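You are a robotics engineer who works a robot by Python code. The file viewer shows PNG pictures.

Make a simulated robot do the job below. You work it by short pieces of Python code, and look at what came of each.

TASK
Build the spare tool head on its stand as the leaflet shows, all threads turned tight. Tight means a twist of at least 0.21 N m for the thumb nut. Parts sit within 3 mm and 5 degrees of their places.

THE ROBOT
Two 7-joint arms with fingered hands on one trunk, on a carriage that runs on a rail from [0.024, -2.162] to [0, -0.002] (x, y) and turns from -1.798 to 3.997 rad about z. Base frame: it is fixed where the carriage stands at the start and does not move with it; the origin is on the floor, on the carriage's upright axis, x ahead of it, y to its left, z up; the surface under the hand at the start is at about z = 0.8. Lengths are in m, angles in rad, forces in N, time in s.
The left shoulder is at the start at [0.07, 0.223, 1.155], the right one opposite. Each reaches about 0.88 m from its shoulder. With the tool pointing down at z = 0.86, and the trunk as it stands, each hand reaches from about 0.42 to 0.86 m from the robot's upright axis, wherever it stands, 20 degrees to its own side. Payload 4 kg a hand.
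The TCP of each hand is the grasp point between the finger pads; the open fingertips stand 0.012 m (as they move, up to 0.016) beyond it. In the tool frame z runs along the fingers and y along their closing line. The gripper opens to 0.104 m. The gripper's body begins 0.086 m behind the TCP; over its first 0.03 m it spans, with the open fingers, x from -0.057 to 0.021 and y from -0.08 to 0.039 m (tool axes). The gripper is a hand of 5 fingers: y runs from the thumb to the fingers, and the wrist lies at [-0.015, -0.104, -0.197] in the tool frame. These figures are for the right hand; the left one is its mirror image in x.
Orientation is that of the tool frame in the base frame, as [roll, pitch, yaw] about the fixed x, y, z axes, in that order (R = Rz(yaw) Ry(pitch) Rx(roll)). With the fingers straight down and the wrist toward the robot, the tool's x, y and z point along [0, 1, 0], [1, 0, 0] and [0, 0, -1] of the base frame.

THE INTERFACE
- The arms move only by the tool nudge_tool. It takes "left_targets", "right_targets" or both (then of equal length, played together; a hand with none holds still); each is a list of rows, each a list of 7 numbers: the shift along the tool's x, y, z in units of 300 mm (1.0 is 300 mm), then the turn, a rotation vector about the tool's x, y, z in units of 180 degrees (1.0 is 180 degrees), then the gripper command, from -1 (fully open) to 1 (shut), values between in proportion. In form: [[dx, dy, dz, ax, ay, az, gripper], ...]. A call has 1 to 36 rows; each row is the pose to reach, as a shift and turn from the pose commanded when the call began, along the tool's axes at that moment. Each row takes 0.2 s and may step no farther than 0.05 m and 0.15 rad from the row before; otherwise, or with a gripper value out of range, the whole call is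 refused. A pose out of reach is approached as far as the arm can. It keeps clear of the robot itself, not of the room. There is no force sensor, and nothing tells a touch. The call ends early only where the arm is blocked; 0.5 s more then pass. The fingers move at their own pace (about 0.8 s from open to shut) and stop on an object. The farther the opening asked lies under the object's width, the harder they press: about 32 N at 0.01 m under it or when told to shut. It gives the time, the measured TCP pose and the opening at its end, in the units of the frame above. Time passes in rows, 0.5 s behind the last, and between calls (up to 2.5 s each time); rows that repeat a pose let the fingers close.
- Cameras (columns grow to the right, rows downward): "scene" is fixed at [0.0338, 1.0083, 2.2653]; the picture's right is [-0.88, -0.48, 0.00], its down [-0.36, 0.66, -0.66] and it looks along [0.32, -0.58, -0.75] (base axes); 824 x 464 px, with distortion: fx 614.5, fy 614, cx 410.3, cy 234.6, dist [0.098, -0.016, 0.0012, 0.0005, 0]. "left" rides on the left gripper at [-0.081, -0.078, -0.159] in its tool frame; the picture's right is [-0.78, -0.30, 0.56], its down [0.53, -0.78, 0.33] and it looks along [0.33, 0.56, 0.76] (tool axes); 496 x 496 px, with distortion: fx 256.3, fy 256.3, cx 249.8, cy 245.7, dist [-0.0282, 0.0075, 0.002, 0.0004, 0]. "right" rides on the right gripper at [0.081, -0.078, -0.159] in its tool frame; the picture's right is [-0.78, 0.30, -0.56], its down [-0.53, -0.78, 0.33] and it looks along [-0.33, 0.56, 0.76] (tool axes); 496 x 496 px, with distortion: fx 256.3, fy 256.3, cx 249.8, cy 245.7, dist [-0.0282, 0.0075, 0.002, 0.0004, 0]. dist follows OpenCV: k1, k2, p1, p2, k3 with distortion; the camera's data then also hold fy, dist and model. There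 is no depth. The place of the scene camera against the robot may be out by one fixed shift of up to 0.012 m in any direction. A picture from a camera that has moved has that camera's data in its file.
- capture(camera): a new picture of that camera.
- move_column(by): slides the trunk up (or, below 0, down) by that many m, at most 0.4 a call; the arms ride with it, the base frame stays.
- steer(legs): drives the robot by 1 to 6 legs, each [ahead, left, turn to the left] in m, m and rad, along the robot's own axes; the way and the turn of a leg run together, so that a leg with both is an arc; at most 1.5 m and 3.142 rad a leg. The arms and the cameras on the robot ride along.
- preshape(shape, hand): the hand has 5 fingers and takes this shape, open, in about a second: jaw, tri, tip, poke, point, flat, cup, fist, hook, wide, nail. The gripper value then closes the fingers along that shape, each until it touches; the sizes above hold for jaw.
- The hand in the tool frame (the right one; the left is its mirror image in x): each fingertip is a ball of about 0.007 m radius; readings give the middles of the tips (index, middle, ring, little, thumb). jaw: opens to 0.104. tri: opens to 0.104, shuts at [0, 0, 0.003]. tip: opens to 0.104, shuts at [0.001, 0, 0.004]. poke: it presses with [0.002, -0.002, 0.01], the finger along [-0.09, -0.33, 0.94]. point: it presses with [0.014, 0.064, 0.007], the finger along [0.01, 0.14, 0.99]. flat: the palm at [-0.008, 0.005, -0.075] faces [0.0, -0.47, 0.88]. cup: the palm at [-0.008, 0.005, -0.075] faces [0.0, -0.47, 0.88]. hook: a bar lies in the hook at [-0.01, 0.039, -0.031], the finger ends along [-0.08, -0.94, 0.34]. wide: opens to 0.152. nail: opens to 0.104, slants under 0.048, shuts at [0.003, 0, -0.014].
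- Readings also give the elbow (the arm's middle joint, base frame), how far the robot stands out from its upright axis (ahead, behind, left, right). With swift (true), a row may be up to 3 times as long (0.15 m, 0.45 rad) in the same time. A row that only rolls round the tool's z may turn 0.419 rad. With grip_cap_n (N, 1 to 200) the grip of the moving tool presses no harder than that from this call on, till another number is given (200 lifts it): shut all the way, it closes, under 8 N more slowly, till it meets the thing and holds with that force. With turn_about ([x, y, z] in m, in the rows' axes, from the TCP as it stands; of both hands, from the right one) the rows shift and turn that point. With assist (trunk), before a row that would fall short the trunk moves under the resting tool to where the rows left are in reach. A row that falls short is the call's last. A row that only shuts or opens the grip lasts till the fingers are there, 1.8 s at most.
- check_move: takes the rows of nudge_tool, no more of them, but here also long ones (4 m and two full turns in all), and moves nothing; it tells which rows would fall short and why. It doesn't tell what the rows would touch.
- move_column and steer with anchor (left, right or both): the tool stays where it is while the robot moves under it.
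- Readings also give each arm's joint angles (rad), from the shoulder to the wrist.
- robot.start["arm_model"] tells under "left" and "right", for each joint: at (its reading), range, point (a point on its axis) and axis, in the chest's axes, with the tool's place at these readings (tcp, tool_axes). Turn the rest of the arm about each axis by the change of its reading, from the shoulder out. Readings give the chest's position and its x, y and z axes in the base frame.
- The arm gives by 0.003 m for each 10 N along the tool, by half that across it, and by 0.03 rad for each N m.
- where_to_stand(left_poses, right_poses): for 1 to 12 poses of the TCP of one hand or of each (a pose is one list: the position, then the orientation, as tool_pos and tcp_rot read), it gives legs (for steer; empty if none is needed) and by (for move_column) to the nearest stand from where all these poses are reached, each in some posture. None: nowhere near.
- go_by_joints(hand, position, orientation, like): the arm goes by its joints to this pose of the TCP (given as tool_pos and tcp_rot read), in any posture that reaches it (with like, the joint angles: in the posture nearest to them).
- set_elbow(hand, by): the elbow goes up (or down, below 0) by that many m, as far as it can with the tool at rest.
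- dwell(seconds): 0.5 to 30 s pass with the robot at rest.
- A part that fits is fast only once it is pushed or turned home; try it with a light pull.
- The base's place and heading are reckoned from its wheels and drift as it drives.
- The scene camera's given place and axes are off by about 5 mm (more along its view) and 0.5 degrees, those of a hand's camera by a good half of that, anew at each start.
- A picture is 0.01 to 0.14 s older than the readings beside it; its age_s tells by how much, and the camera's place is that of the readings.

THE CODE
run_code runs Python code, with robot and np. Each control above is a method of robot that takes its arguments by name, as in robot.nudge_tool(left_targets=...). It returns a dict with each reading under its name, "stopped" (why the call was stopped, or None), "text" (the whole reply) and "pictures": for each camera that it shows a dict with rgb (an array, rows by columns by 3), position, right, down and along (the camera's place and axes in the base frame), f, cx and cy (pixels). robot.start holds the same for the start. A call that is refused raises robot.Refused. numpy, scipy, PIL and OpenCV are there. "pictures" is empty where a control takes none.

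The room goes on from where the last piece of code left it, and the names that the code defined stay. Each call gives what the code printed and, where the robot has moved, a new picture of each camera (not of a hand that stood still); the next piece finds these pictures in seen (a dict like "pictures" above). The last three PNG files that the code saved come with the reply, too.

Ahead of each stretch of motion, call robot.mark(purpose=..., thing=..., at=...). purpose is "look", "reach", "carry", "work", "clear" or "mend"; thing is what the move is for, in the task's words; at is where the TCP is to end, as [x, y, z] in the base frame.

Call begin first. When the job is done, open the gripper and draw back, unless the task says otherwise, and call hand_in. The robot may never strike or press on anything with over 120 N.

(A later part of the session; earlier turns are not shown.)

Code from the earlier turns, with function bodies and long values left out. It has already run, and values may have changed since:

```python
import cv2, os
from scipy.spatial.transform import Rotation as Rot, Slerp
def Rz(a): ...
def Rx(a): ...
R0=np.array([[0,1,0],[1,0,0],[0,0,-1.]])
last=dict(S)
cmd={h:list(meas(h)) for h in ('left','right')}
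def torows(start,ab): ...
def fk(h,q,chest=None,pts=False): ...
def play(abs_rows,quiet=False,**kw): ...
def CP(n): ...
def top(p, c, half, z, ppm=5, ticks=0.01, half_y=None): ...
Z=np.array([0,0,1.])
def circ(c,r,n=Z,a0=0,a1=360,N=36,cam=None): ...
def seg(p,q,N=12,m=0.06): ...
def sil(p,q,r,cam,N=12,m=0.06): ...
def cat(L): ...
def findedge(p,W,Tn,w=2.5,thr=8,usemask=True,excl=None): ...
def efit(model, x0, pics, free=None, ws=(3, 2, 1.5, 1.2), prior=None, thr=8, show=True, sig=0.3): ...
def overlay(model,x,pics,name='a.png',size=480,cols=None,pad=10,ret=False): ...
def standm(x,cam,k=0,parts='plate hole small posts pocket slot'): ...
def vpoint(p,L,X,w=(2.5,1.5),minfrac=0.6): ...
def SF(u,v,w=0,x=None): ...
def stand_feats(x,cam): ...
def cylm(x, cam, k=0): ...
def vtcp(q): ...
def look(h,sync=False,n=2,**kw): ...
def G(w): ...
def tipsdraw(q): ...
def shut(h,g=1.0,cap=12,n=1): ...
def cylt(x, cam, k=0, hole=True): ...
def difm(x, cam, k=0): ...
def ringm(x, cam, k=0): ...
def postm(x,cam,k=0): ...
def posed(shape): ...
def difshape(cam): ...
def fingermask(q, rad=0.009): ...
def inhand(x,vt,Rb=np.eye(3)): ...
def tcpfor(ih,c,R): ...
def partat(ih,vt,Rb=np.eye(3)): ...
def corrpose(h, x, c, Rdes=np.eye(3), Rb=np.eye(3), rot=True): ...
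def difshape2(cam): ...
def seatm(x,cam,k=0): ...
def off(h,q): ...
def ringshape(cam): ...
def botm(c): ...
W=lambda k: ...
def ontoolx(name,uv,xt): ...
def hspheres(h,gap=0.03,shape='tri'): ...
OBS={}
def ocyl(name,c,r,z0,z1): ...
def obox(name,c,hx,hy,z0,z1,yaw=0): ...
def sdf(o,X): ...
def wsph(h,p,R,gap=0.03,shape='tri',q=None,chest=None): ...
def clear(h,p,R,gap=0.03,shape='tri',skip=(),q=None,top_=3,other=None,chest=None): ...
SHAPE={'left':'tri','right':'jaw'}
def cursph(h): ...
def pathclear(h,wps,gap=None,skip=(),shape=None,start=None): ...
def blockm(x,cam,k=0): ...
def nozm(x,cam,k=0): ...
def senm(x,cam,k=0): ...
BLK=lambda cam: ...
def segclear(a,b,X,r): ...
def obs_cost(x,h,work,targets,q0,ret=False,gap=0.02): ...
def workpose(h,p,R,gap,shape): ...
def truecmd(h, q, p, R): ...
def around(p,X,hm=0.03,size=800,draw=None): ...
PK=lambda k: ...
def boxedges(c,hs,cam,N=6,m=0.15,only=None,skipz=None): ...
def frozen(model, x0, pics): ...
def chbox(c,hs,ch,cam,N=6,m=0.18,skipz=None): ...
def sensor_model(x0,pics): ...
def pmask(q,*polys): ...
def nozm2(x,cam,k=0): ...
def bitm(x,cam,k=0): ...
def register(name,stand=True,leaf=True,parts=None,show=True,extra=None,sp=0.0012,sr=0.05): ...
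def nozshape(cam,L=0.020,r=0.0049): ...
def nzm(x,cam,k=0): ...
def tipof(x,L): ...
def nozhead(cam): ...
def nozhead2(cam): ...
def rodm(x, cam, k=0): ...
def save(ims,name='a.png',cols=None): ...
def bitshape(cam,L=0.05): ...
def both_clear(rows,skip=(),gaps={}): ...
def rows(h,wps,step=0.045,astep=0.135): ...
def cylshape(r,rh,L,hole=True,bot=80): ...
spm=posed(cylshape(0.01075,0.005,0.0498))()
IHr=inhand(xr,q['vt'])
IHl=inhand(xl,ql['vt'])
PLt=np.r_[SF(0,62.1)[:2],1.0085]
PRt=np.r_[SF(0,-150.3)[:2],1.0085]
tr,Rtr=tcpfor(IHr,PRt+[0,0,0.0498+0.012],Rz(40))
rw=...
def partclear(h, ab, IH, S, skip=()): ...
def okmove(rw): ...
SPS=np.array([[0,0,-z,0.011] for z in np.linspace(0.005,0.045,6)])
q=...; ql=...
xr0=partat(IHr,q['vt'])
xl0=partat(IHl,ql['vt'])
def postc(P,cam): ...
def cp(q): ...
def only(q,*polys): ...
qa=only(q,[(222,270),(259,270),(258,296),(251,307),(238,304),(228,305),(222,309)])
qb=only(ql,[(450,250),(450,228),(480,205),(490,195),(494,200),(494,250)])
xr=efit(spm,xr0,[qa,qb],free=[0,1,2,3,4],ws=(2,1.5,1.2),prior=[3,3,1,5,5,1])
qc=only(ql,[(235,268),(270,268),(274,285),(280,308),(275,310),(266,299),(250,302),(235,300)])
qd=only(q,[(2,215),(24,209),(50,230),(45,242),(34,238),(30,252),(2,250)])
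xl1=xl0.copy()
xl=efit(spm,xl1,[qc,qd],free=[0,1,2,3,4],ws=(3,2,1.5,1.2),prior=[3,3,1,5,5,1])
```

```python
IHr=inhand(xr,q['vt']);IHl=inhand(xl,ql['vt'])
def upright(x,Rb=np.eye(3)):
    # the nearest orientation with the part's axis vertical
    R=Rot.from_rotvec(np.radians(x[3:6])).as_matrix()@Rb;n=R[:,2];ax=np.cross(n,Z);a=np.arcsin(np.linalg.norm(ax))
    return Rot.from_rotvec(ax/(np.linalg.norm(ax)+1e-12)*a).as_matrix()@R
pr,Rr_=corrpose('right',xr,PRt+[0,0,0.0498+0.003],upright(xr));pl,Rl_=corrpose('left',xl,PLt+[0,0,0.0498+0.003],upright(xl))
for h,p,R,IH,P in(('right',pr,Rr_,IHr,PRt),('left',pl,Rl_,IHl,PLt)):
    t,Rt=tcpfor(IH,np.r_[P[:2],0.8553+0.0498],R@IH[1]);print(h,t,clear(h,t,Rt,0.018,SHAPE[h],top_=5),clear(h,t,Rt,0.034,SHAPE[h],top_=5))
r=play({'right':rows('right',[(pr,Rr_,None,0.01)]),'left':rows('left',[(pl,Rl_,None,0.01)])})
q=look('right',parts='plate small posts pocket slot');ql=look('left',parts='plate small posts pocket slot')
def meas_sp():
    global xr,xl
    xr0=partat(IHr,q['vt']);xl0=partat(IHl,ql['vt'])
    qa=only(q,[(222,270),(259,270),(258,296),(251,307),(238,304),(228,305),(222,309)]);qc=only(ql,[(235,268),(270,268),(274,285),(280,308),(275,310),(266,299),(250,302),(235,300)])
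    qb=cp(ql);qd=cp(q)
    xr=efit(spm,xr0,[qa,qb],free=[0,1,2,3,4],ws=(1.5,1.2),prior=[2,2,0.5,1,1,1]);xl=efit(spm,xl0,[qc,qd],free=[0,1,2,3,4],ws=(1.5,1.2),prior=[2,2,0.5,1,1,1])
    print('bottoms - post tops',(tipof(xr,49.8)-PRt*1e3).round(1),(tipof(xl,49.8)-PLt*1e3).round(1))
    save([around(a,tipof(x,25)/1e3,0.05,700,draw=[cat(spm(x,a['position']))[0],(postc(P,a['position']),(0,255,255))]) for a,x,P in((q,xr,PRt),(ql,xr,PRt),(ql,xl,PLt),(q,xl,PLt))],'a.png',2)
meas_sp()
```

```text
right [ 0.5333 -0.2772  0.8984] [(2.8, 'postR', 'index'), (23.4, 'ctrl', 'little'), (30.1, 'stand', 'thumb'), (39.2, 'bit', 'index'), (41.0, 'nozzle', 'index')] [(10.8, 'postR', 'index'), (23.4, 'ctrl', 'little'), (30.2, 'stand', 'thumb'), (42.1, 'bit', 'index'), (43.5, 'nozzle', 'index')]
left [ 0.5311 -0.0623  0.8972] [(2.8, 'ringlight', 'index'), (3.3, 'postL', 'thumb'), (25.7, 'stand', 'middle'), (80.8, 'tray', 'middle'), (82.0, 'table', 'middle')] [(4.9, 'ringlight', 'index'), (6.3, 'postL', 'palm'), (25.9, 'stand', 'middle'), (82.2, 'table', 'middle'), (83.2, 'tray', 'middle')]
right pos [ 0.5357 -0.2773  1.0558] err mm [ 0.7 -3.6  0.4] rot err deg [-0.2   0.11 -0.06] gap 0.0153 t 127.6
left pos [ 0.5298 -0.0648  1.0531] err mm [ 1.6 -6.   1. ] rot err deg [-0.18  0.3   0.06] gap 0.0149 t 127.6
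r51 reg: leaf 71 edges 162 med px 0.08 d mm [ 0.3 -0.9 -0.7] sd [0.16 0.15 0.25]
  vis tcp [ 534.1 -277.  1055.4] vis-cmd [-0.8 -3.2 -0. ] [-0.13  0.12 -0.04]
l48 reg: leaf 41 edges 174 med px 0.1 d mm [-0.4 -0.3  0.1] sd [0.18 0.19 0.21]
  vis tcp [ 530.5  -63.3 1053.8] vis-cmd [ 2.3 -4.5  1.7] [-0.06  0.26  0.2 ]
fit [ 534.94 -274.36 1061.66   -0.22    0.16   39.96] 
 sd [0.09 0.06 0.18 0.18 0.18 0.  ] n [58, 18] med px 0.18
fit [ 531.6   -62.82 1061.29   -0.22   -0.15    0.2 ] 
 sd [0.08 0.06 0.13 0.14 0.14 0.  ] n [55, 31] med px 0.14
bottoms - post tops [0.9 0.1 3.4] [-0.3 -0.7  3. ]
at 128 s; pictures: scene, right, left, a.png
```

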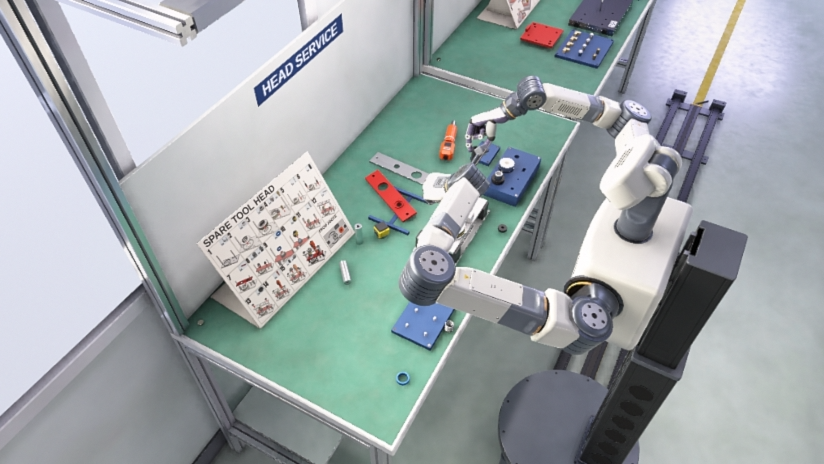

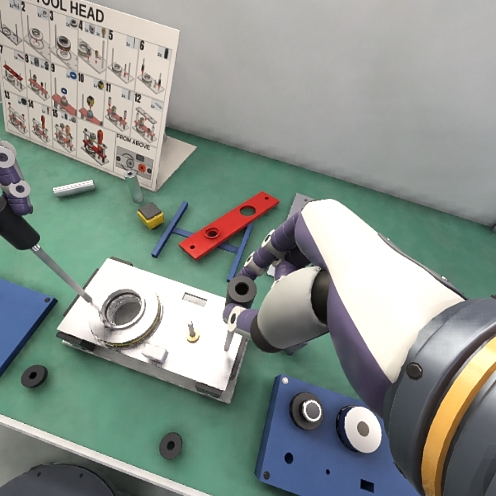

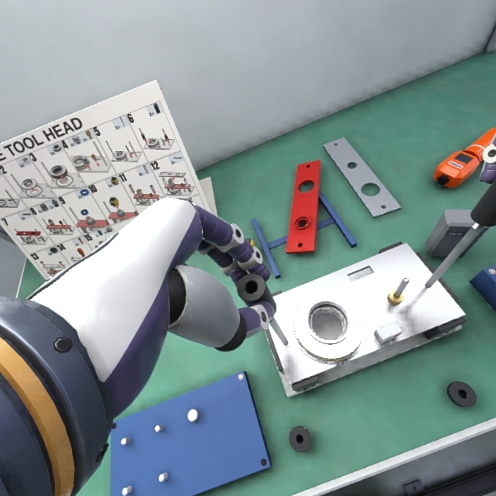

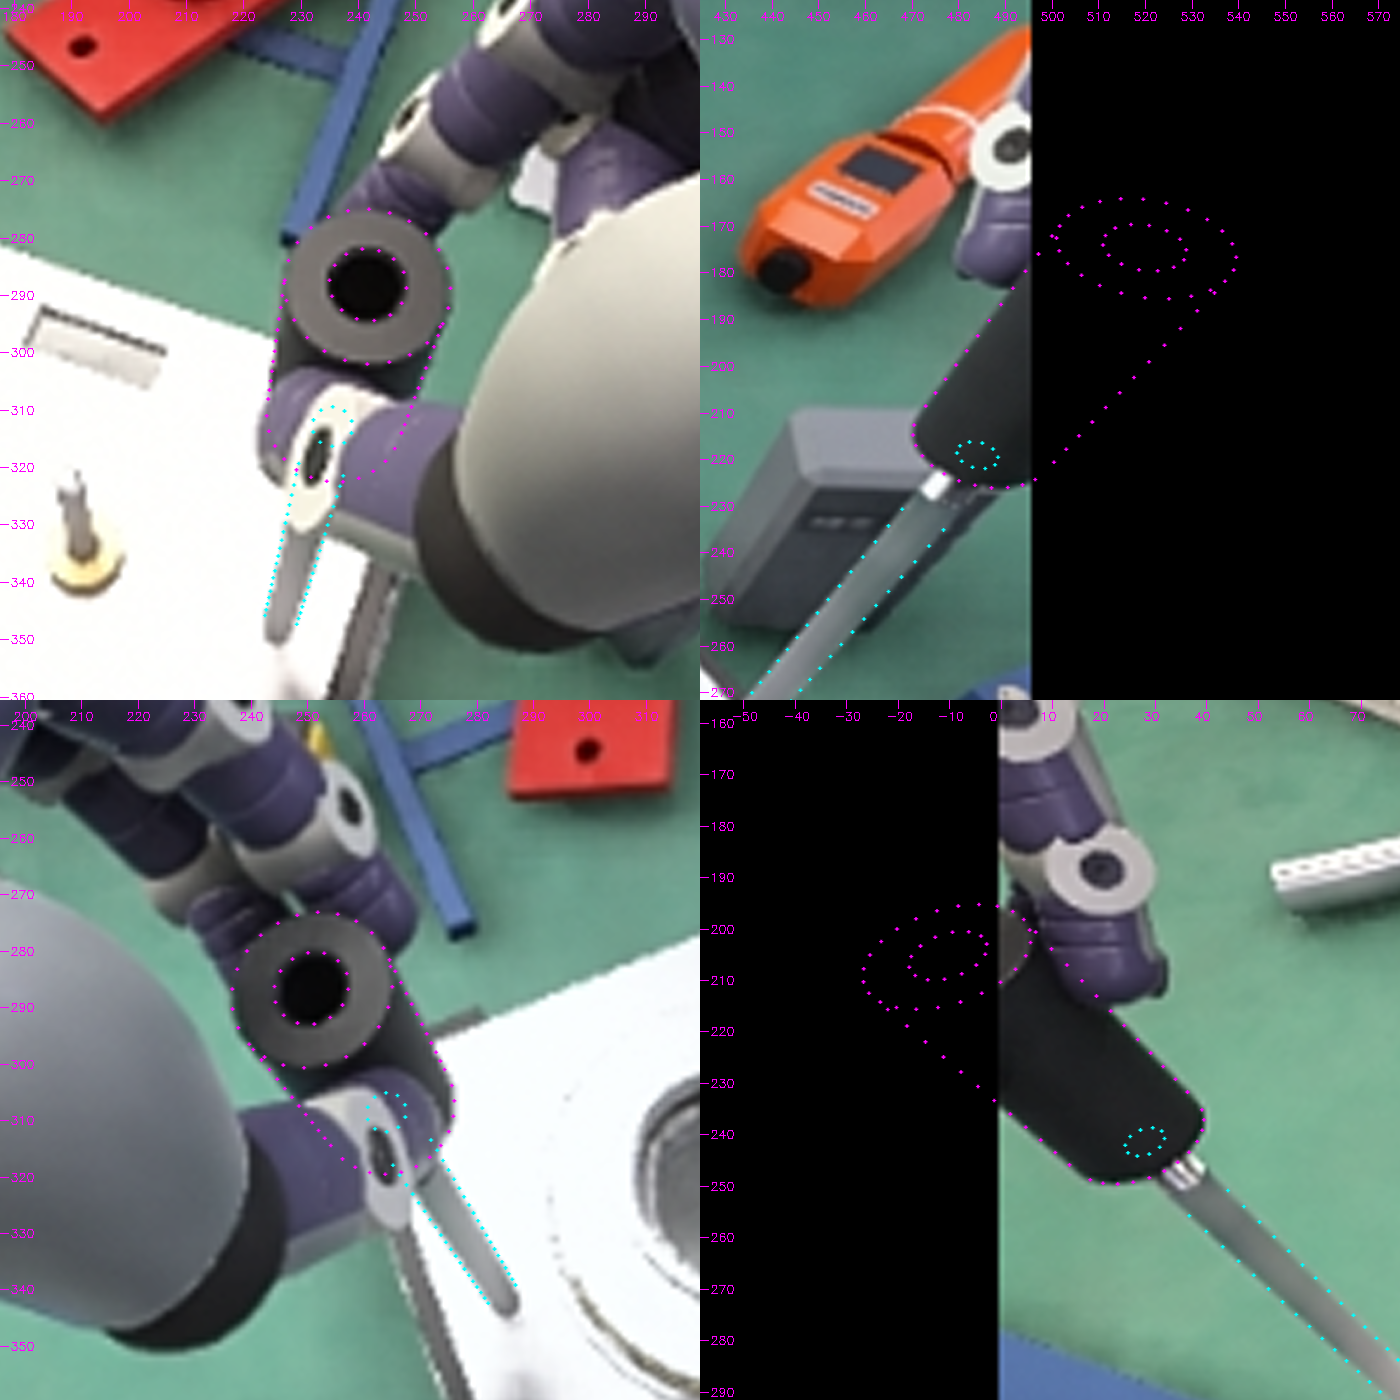

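```python
IHr=inhand(xr,q['vt']);IHl=inhand(xl,ql['vt'])
pr,Rr_=corrpose('right',xr,PRt+[0,0,0.0498+0.001],upright(xr));pl,Rl_=corrpose('left',xl,PLt+[0,0,0.0498+0.001],upright(xl))
robot.mark(purpose='carry',thing='black spacers',at=[0.5333,-0.2772,0.8984])
r=play({'right':rows('right',[(pr,Rr_,None),(pr-[0,0,0.024],Rr_,None,0.005)]),'left':rows('left',[(pl,Rl_,None),(pl-[0,0,0.024],Rl_,None,0.005)])})
q=look('right',parts='plate small posts pocket slot');ql=look('left',parts='plate small posts pocket slot');meas_sp()
```

```text
right pos [ 0.5343 -0.2773  1.0302] err mm [ 0.3 -3.2  1.1] rot err deg [-0.    0.02  0.15] gap 0.0153 t 129.7
left pos [ 0.5315 -0.063   1.0287] err mm [ 2.9 -4.8  2.6] rot err deg [0.05 0.31 0.12] gap 0.0146 t 129.7
r52 reg: leaf 62 edges 161 med px 0.07 d mm [-0.8 -0.7 -1.3] sd [0.15 0.15 0.23]
  vis tcp [ 533.8 -277.1 1029. ] vis-cmd [-0.2 -3.  -0.1] [-0.01  0.06  0.2 ]
l49 reg: leaf 43 edges 170 med px 0.1 d mm [-0.8 -1.1 -0.1] sd [0.16 0.17 0.2 ]
  vis tcp [ 530.9  -60.8 1027.8] vis-cmd [ 2.3 -2.6  1.7] [0.06 0.26 0.17]
fit [ 534.55 -274.45 1035.35   -0.14    0.14   40.2 ] 
 sd [0.1  0.07 0.2  0.18 0.19 0.  ] n [58, 13] med px 0.16
fit [ 532.2   -60.51 1035.44   -1.86    0.3     0.17] 
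 sd [0.08 0.06 0.13 0.14 0.14 0.  ] n [56, 30] med px 0.12
bottoms - post tops [  0.5   0.1 -23. ] [ -0.1   0.2 -22.8]
at 130 s; pictures: scene, right, left, a.png
```

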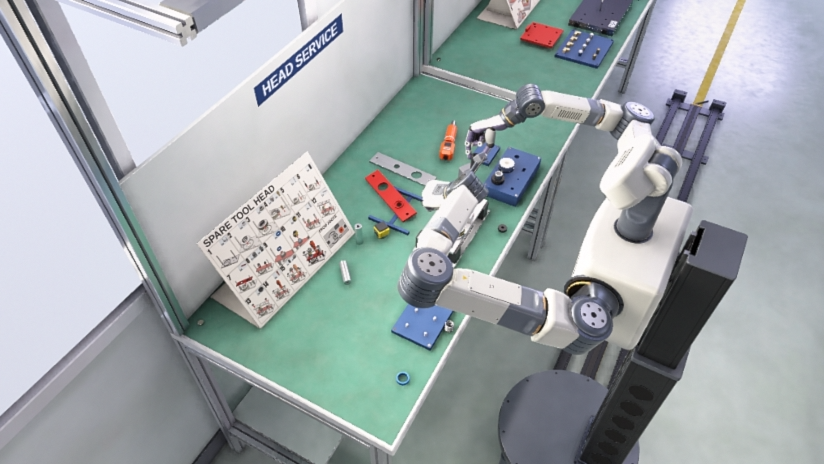

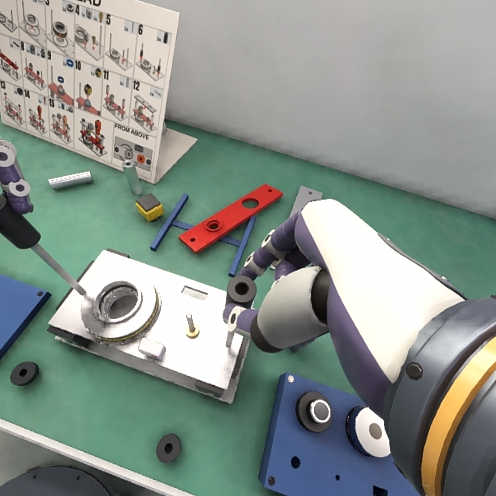

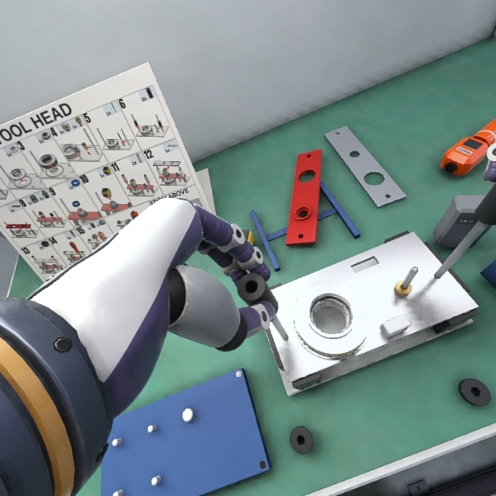

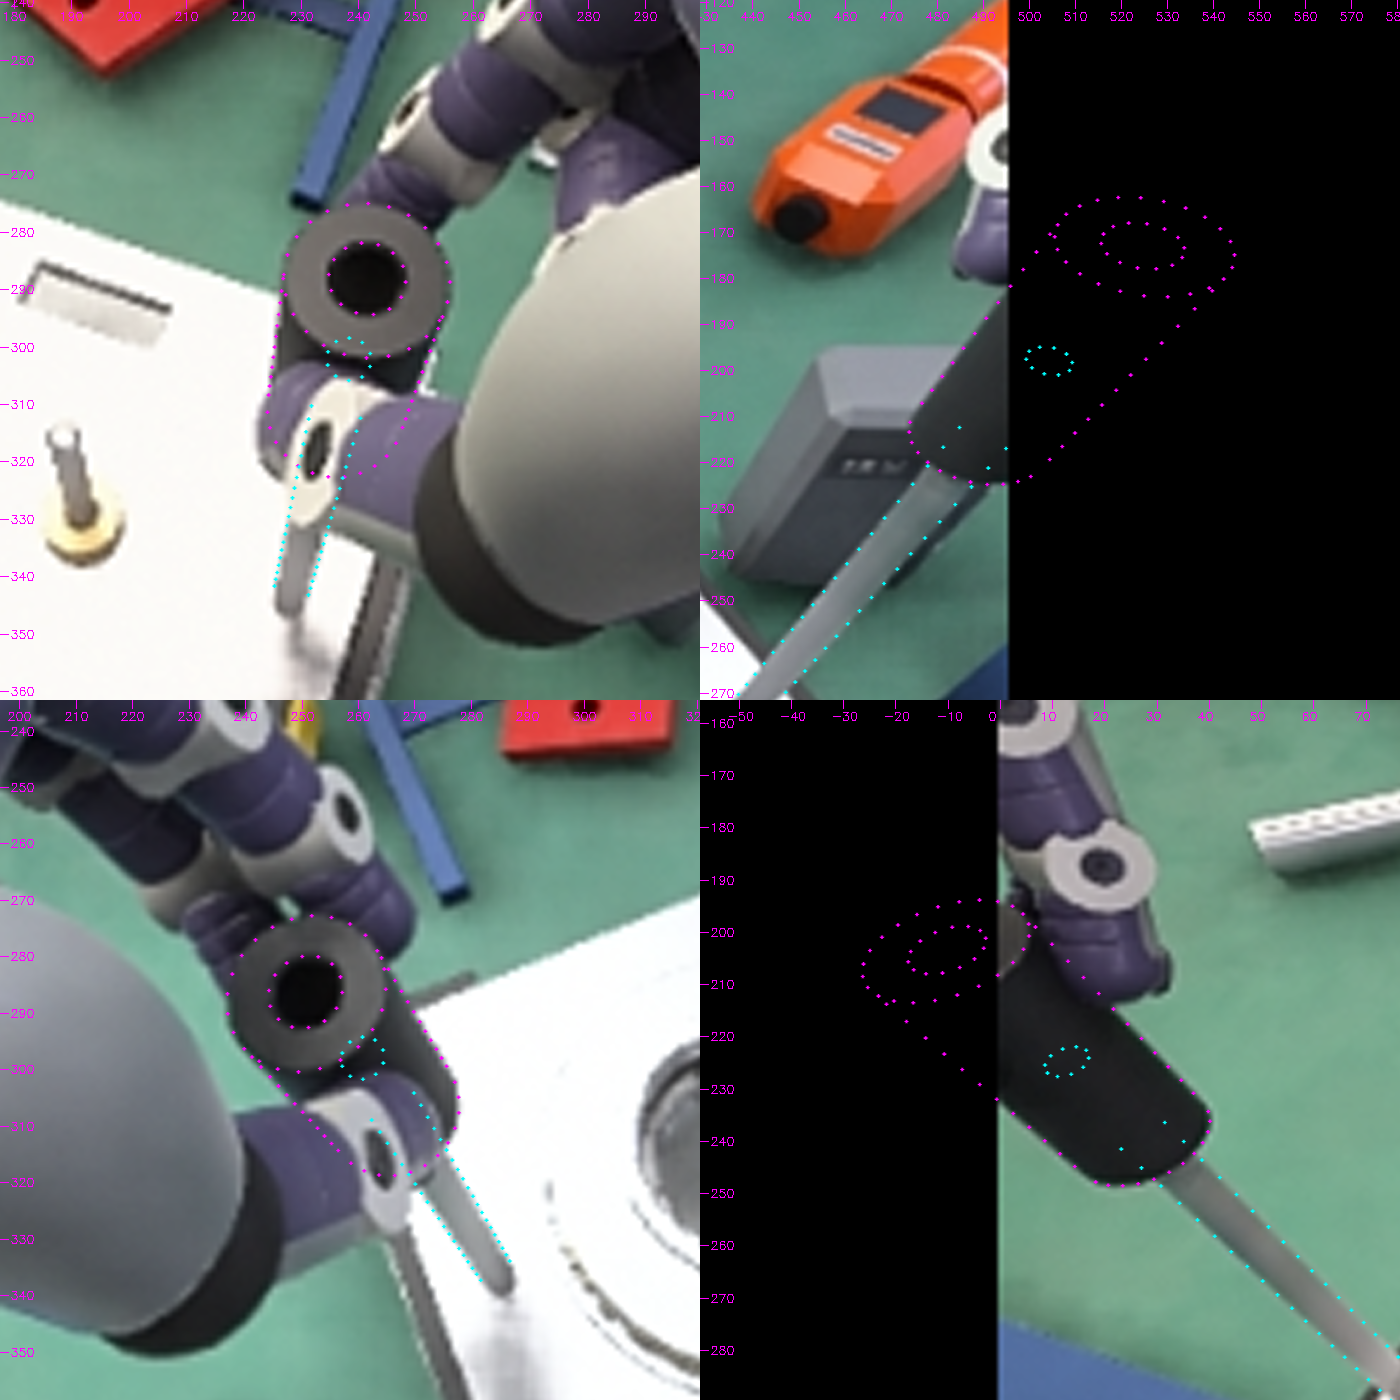

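```python
IHr=inhand(xr,q['vt']);IHl=inhand(xl,ql['vt'])
pr=cmd['right'][0]+[-0.0005,-0.0005,-0.075];pl=cmd['left'][0]+[-0.0002,-0.0025,-0.075]
r=play({'right':rows('right',[(cmd['right'][0]+[-0.0005,-0.0002,-0.012],cmd['right'][1],None),(pr,cmd['right'][1],None,0.016)]),'left':rows('left',[(cmd['left'][0]+[0,-0.0015,-0.012],cmd['left'][1],None),(pl,cmd['left'][1],None,0.016)])})
q=look('right',parts='plate small posts pocket slot');ql=look('left',parts='plate small posts pocket slot');meas_sp()
```

```text
right pos [ 0.533  -0.2768  0.9521] err mm [-0.5 -2.2 -2. ] rot err deg [-0.    0.02  0.15] gap 0.0152 t 131.2
left pos [ 0.5309 -0.0654  0.9514] err mm [ 2.5 -4.7  0.3] rot err deg [0.05 0.31 0.12] gap 0.0151 t 131.2
r53 reg: leaf 37 edges 130 med px 0.11 d mm [ 0.4 -1.2  0.4] sd [0.14 0.12 0.19]
  vis tcp [ 532.7 -276.5  952.2] vis-cmd [-0.8 -1.9 -1.9] [-0.03  0.08  0.2 ]
l50 reg: leaf 45 edges 108 med px 0.08 d mm [-0.3  0.3  1.1] sd [0.13 0.14 0.18]
  vis tcp [530.9 -63.1 952.2] vis-cmd [ 2.5 -2.4  1.1] [0.14 0.35 0.16]
fit [ 533.53 -274.12  958.47    0.02   -0.58   40.2 ] 
 sd [0.11 0.06 0.19 0.18 0.22 0.  ] n [52, 17] med px 0.17
fit [531.78 -62.95 959.95   0.     0.16   0.16] 
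 sd [0.09 0.06 0.13 0.14 0.16 0.  ] n [48, 33] med px 0.11
bottoms - post tops [  0.    0.8 -99.8] [ -0.4  -0.6 -98.4]
at 131 s; pictures: scene, right, left, a.png
```

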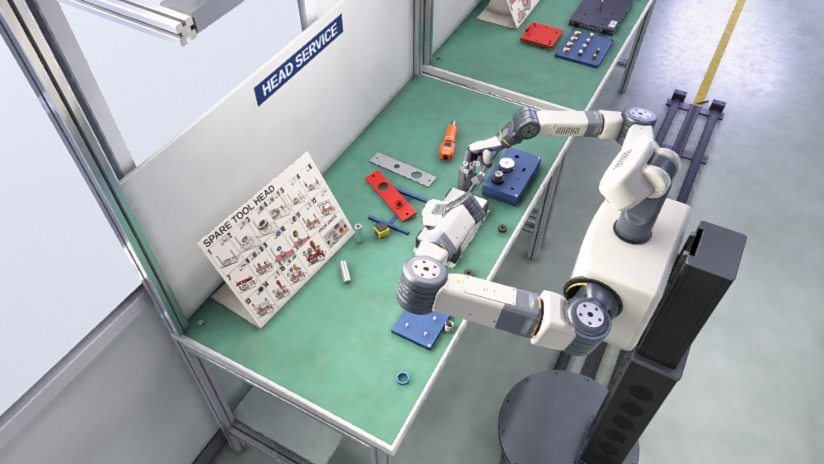

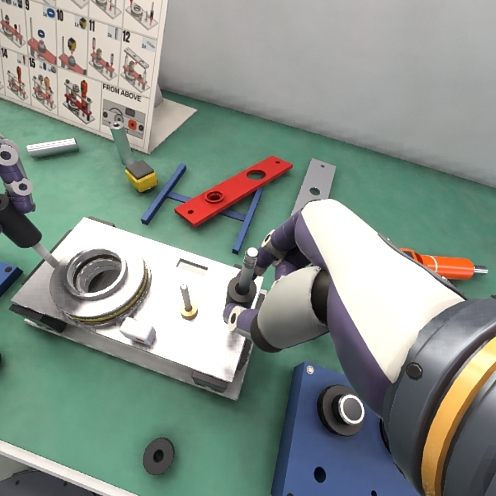

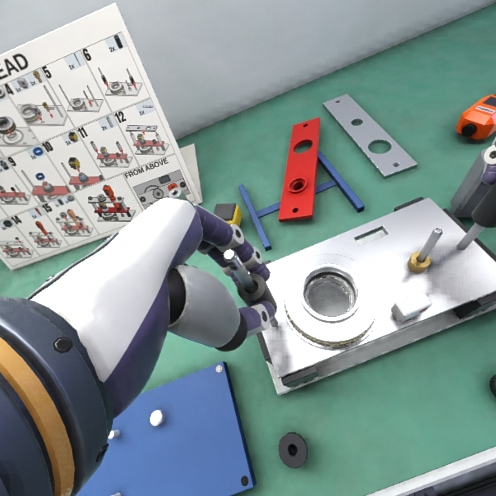

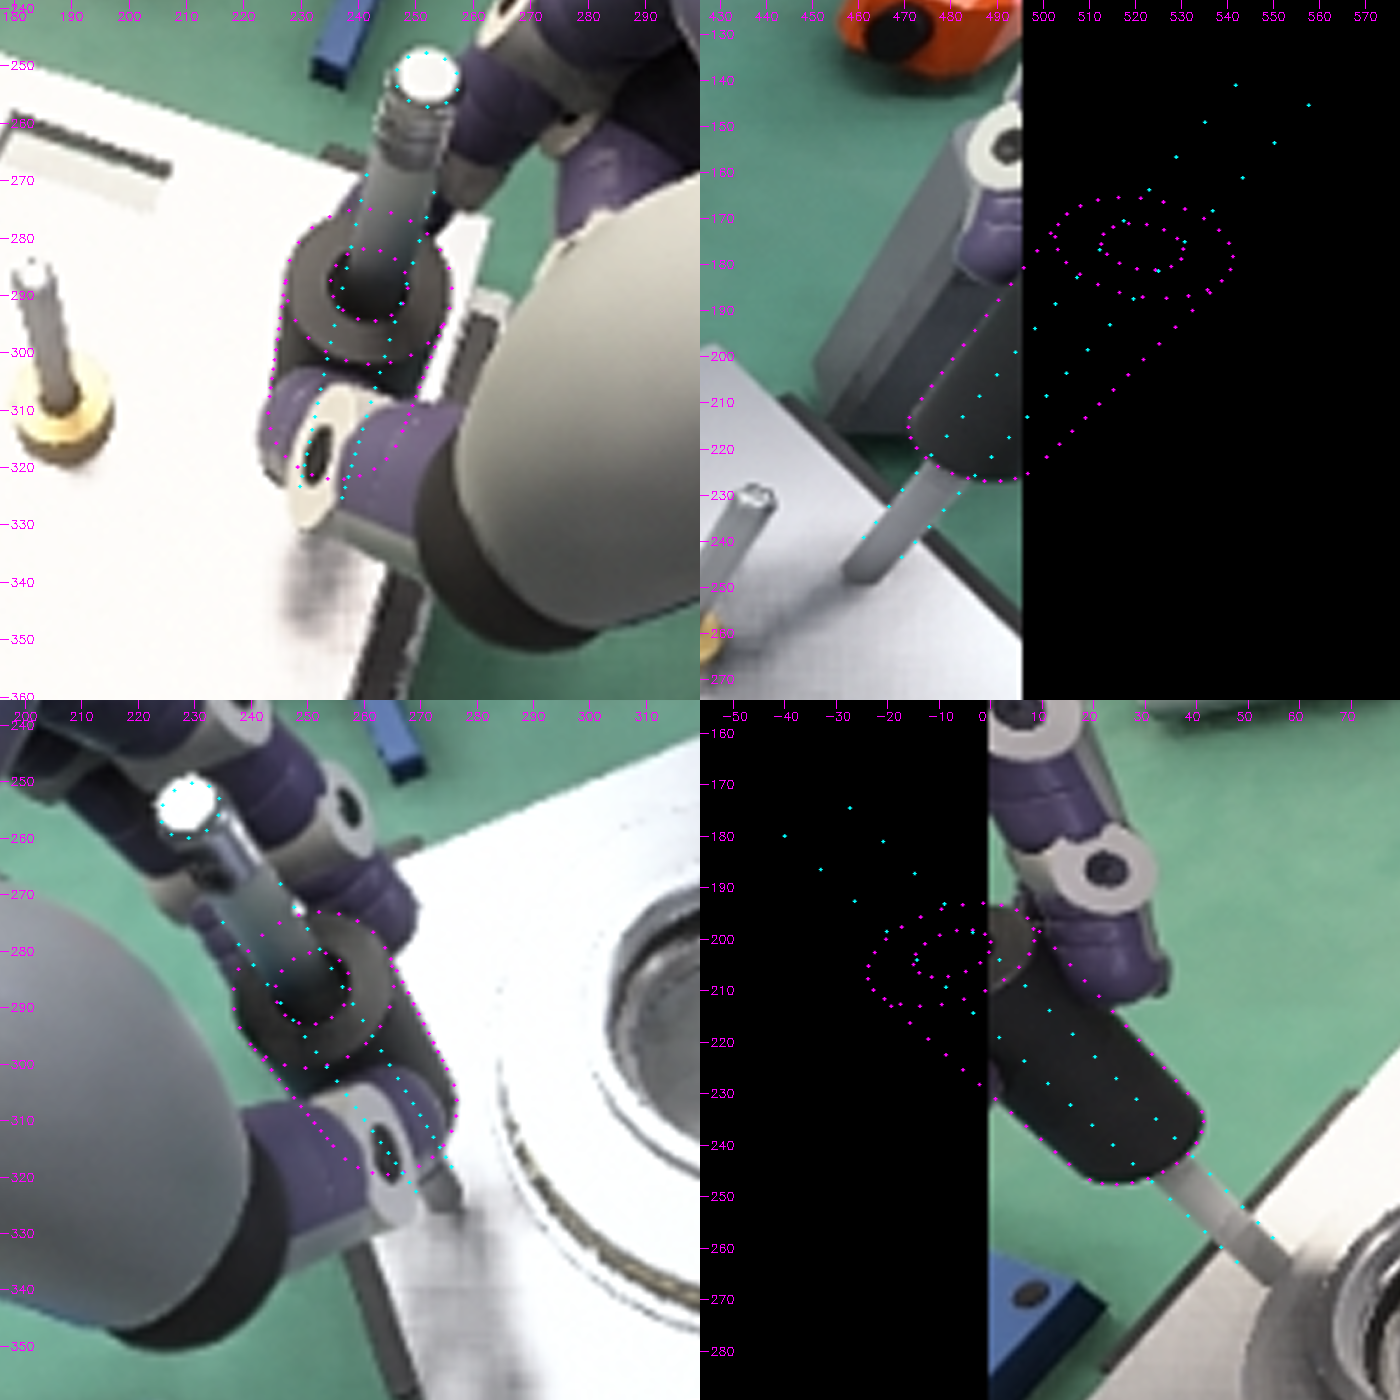

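```python
IHr=inhand(xr,q['vt']);IHl=inhand(xl,ql['vt'])
pr=cmd['right'][0]+[0.0002,-0.001,-0.0535];pl=cmd['left'][0]+[0.0002,-0.0005,-0.055]
r=play({'right':rows('right',[(pr+[0,0,0.008],cmd['right'][1],None,0.016),(pr,cmd['right'][1],None,0.004)]),'left':rows('left',[(pl+[0,0,0.008],cmd['left'][1],None,0.016),(pl,cmd['left'][1],None,0.004)])})
q=look('right',parts='plate small posts pocket slot');ql=look('left',parts='plate small posts pocket slot');meas_sp()
```

```text
right pos [ 0.5339 -0.2782  0.8991] err mm [ 0.2 -2.6 -1.5] rot err deg [-0.    0.02  0.15] gap 0.0152 t 132.6
left pos [ 0.5303 -0.0654  0.8965] err mm [ 1.7 -4.2  0.4] rot err deg [0.05 0.31 0.12] gap 0.0151 t 132.6
r54 reg: leaf 24 edges 109 med px 0.11 d mm [ 0.7  0.2 -0.6] sd [0.13 0.08 0.18]
  vis tcp [ 532.3 -277.8  899.4] vis-cmd [-1.3 -2.2 -1.1] [-0.04  0.08  0.21]
l51 reg: leaf 40 edges 94 med px 0.09 d mm [-0.8 -0.4  0.1] sd [0.1  0.09 0.16]
  vis tcp [530.8 -62.7 897.6] vis-cmd [ 2.2 -1.5  1.5] [0.08 0.28 0.18]
fit [ 533.22 -275.22  905.84    0.65    0.01   40.21] 
 sd [0.11 0.06 0.17 0.18 0.2  0.  ] n [52, 16] med px 0.14
fit [531.68 -62.56 905.45  -0.09  -0.06   0.18] 
 sd [0.1  0.07 0.16 0.15 0.19 0.  ] n [48, 25] med px 0.14
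bottoms - post tops [  -0.9    0.  -152.5] [  -0.3   -0.3 -152.8]
at 133 s; pictures: scene, right, left, a.png
```

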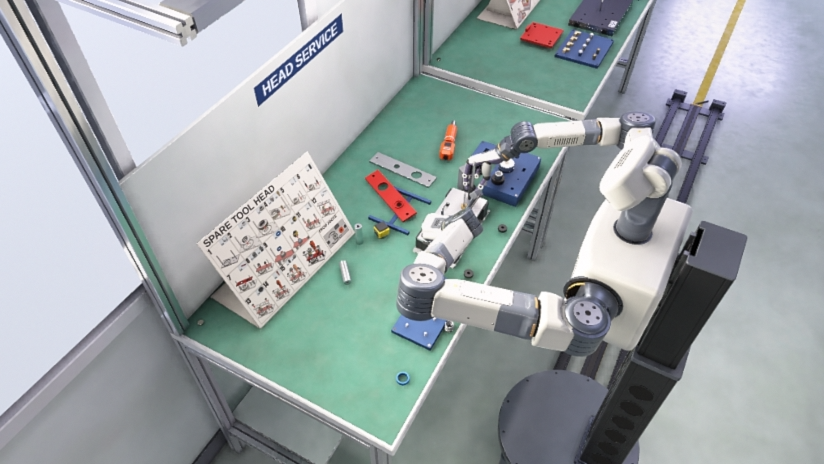

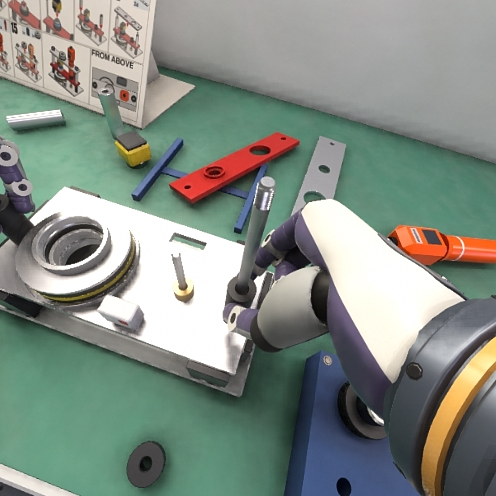

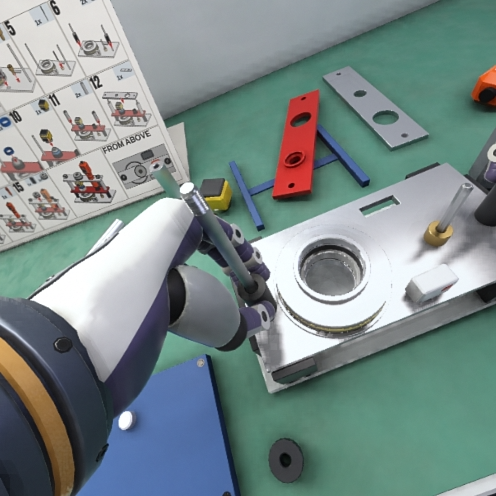

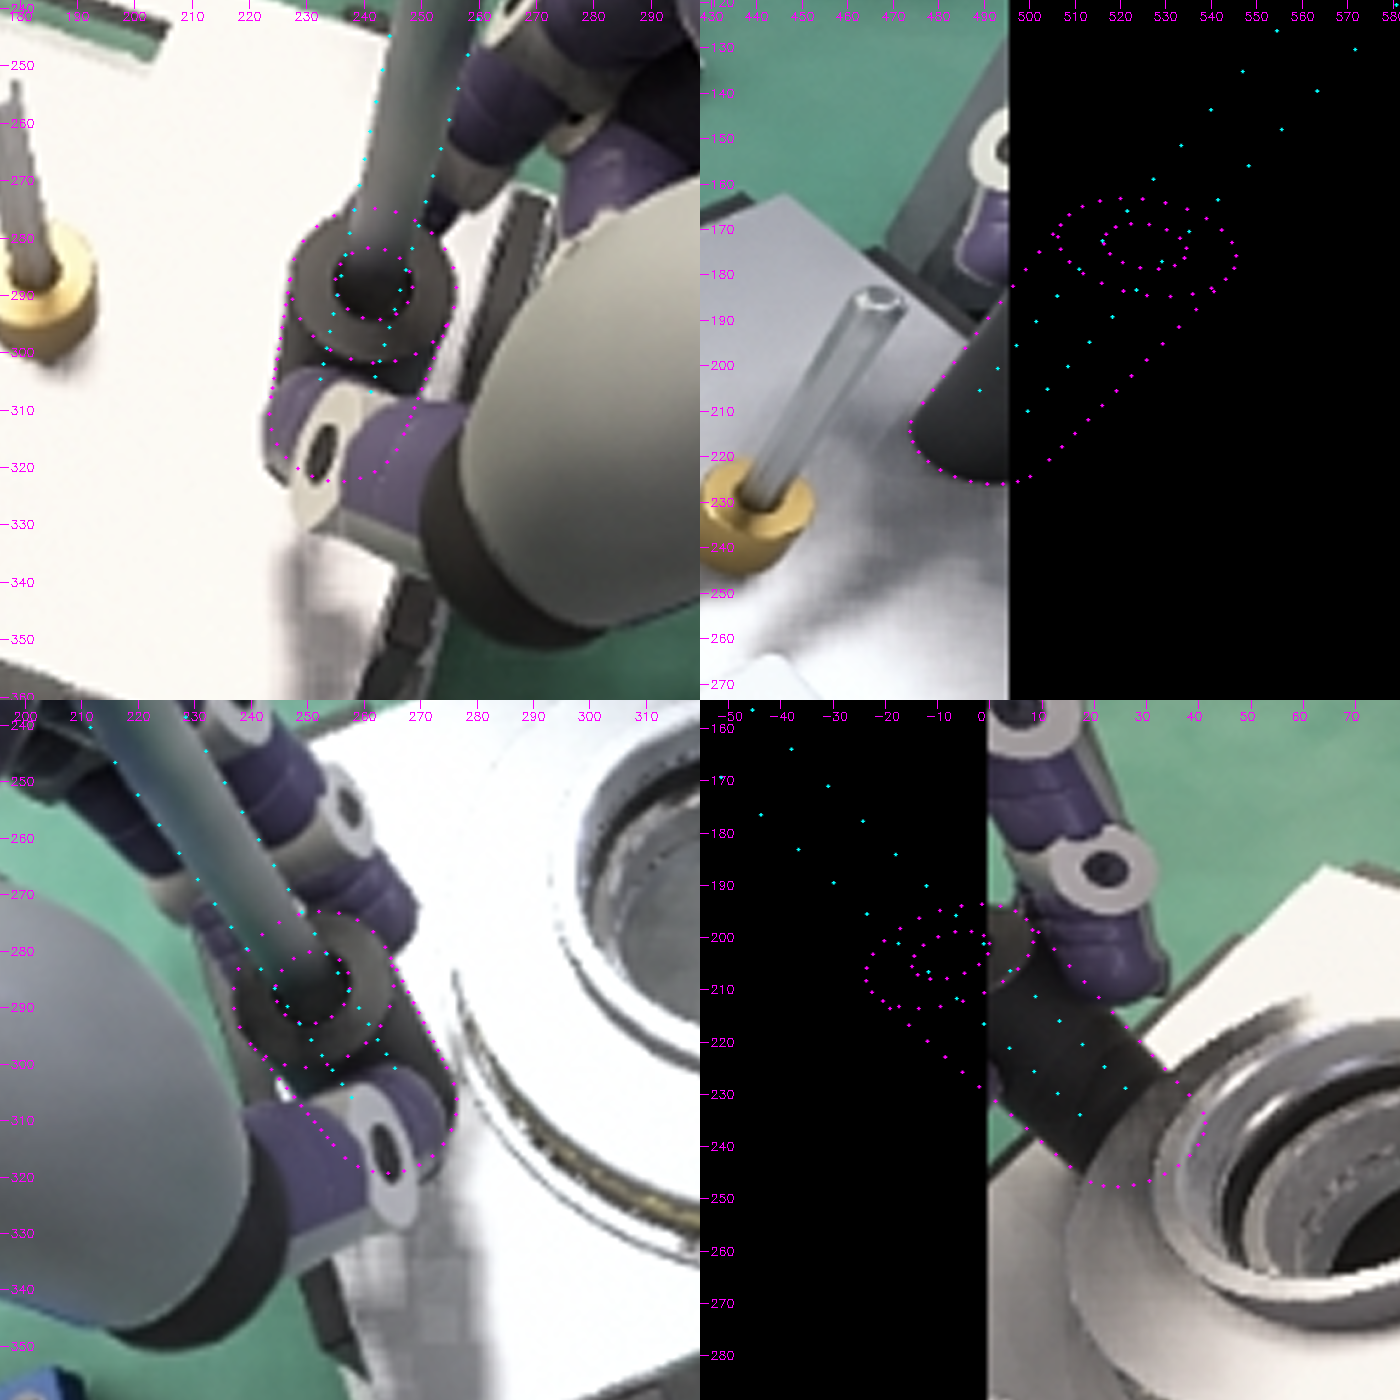

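```python
pp=[CP(n) for n in('r50','r53','r54','l47','l50','l51','l46')]
save([top(p,(0.785,-0.19),0.15,0.813,ppm=2.2,ticks=0.02) for p in pp[:6]],'a.png',3)
ax7=fk('right',np.array(last['right_joint angles']),None,True);print('j7 axis in tool',ax7[1].T@ax7[3][6],'links',np.linalg.norm(ax7[2][3]-ax7[2][1]),np.linalg.norm(ax7[2][5]-ax7[2][3]),ax7[2])
```

```text
j7 axis in tool [-0.      0.6018  0.7986] links 0.34063870034385096 0.32067098486699985 [[ 0.0689 -0.156   1.1544]
 [ 0.0689 -0.226   1.1544]
 [ 0.0882 -0.3236  1.1322]
 [ 0.1528 -0.5473  1.0782]
 [ 0.2484 -0.5058  1.0717]
 [ 0.4284 -0.3837  1.068 ]
 [ 0.4612 -0.3629  1.029 ]]
at 133 s; pictures: a.png
```

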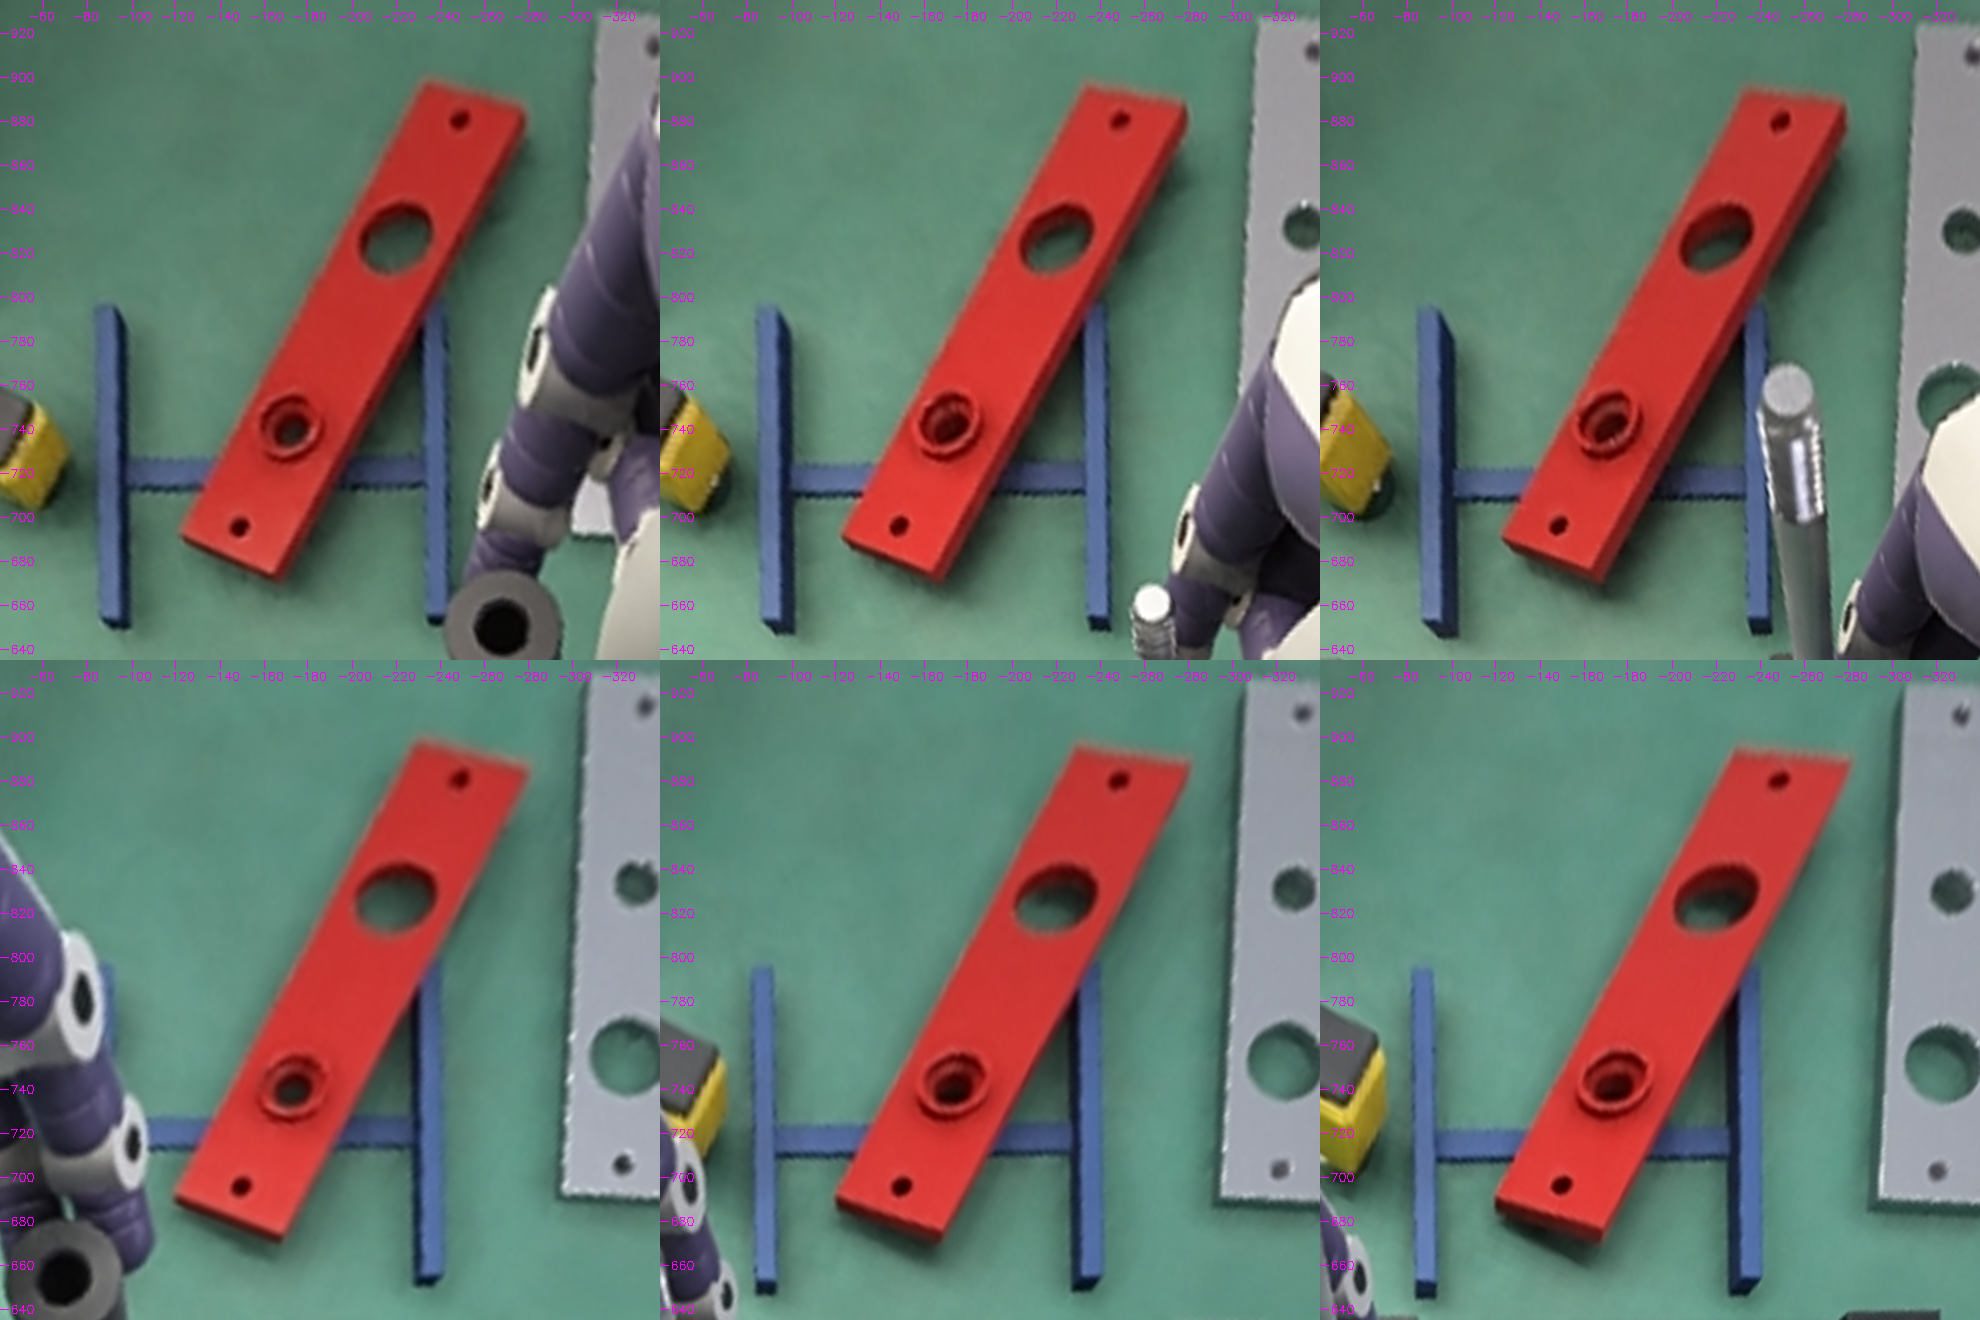

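```python
def platem(Rb,boss=True):
    # x: pos(3) rot(3) | halfL halfW T rpost vbig rbig vboss rboss hboss rin ; origin: top face, midway between post holes; +y toward the left post
    def m(x,cam,k=0):
        R=Rot.from_rotvec(np.radians(x[3:6])).as_matrix()@Rb;c=x[:3]/1e3;cl=R.T@(np.array(cam)-c);s=x/1e3
        hl,hw,T=s[6:9]
        L=[]
        for sx in(1,-1):
            L.append(seg([sx*hw,-hl,0],[sx*hw,hl,0],30,0.02))
            if sx*cl[0]>hw: L.append(seg([sx*hw,-hl,-T],[sx*hw,hl,-T],30,0.02))
            L.append(seg([-hw,sx*hl,0],[hw,sx*hl,0],10,0.08))
            if sx*cl[1]>hl: L.append(seg([-hw,sx*hl,-T],[hw,sx*hl,-T],10,0.08))
        L+=[circ(np.array([0,sv*0.1062,0]),s[9],Z,N=12) for sv in(1,-1)]+[circ(np.array([0,s[10],0]),s[11],Z,N=28)]
        if boss: L+=[circ(np.array([0,s[12],s[14]]),s[13],Z,N=20),circ(np.array([0,s[12],s[14]]),s[15],Z,N=16)]
        else: L+=[circ(np.array([0,s[12],0]),s[13],Z,N=28)]
        return [(c+W@R.T,Tn@R.T) for W,Tn in L]
    return m
RbP=Rz(-118.3);rpm=platem(RbP)
for p in pp: p['rgb0']=p['rgb']
x0=np.array([787,-199,812.5,0,0,0, 120,24,6,4.5,44,16.5,-56,14,4,11.])
x0[3:6]=Rz(-28.3)@np.array([-12,0.8,0])
overlay(rpm,x0,pp[:6],size=640,cols=3)
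```

```text
at 133 s; pictures: a.png
```

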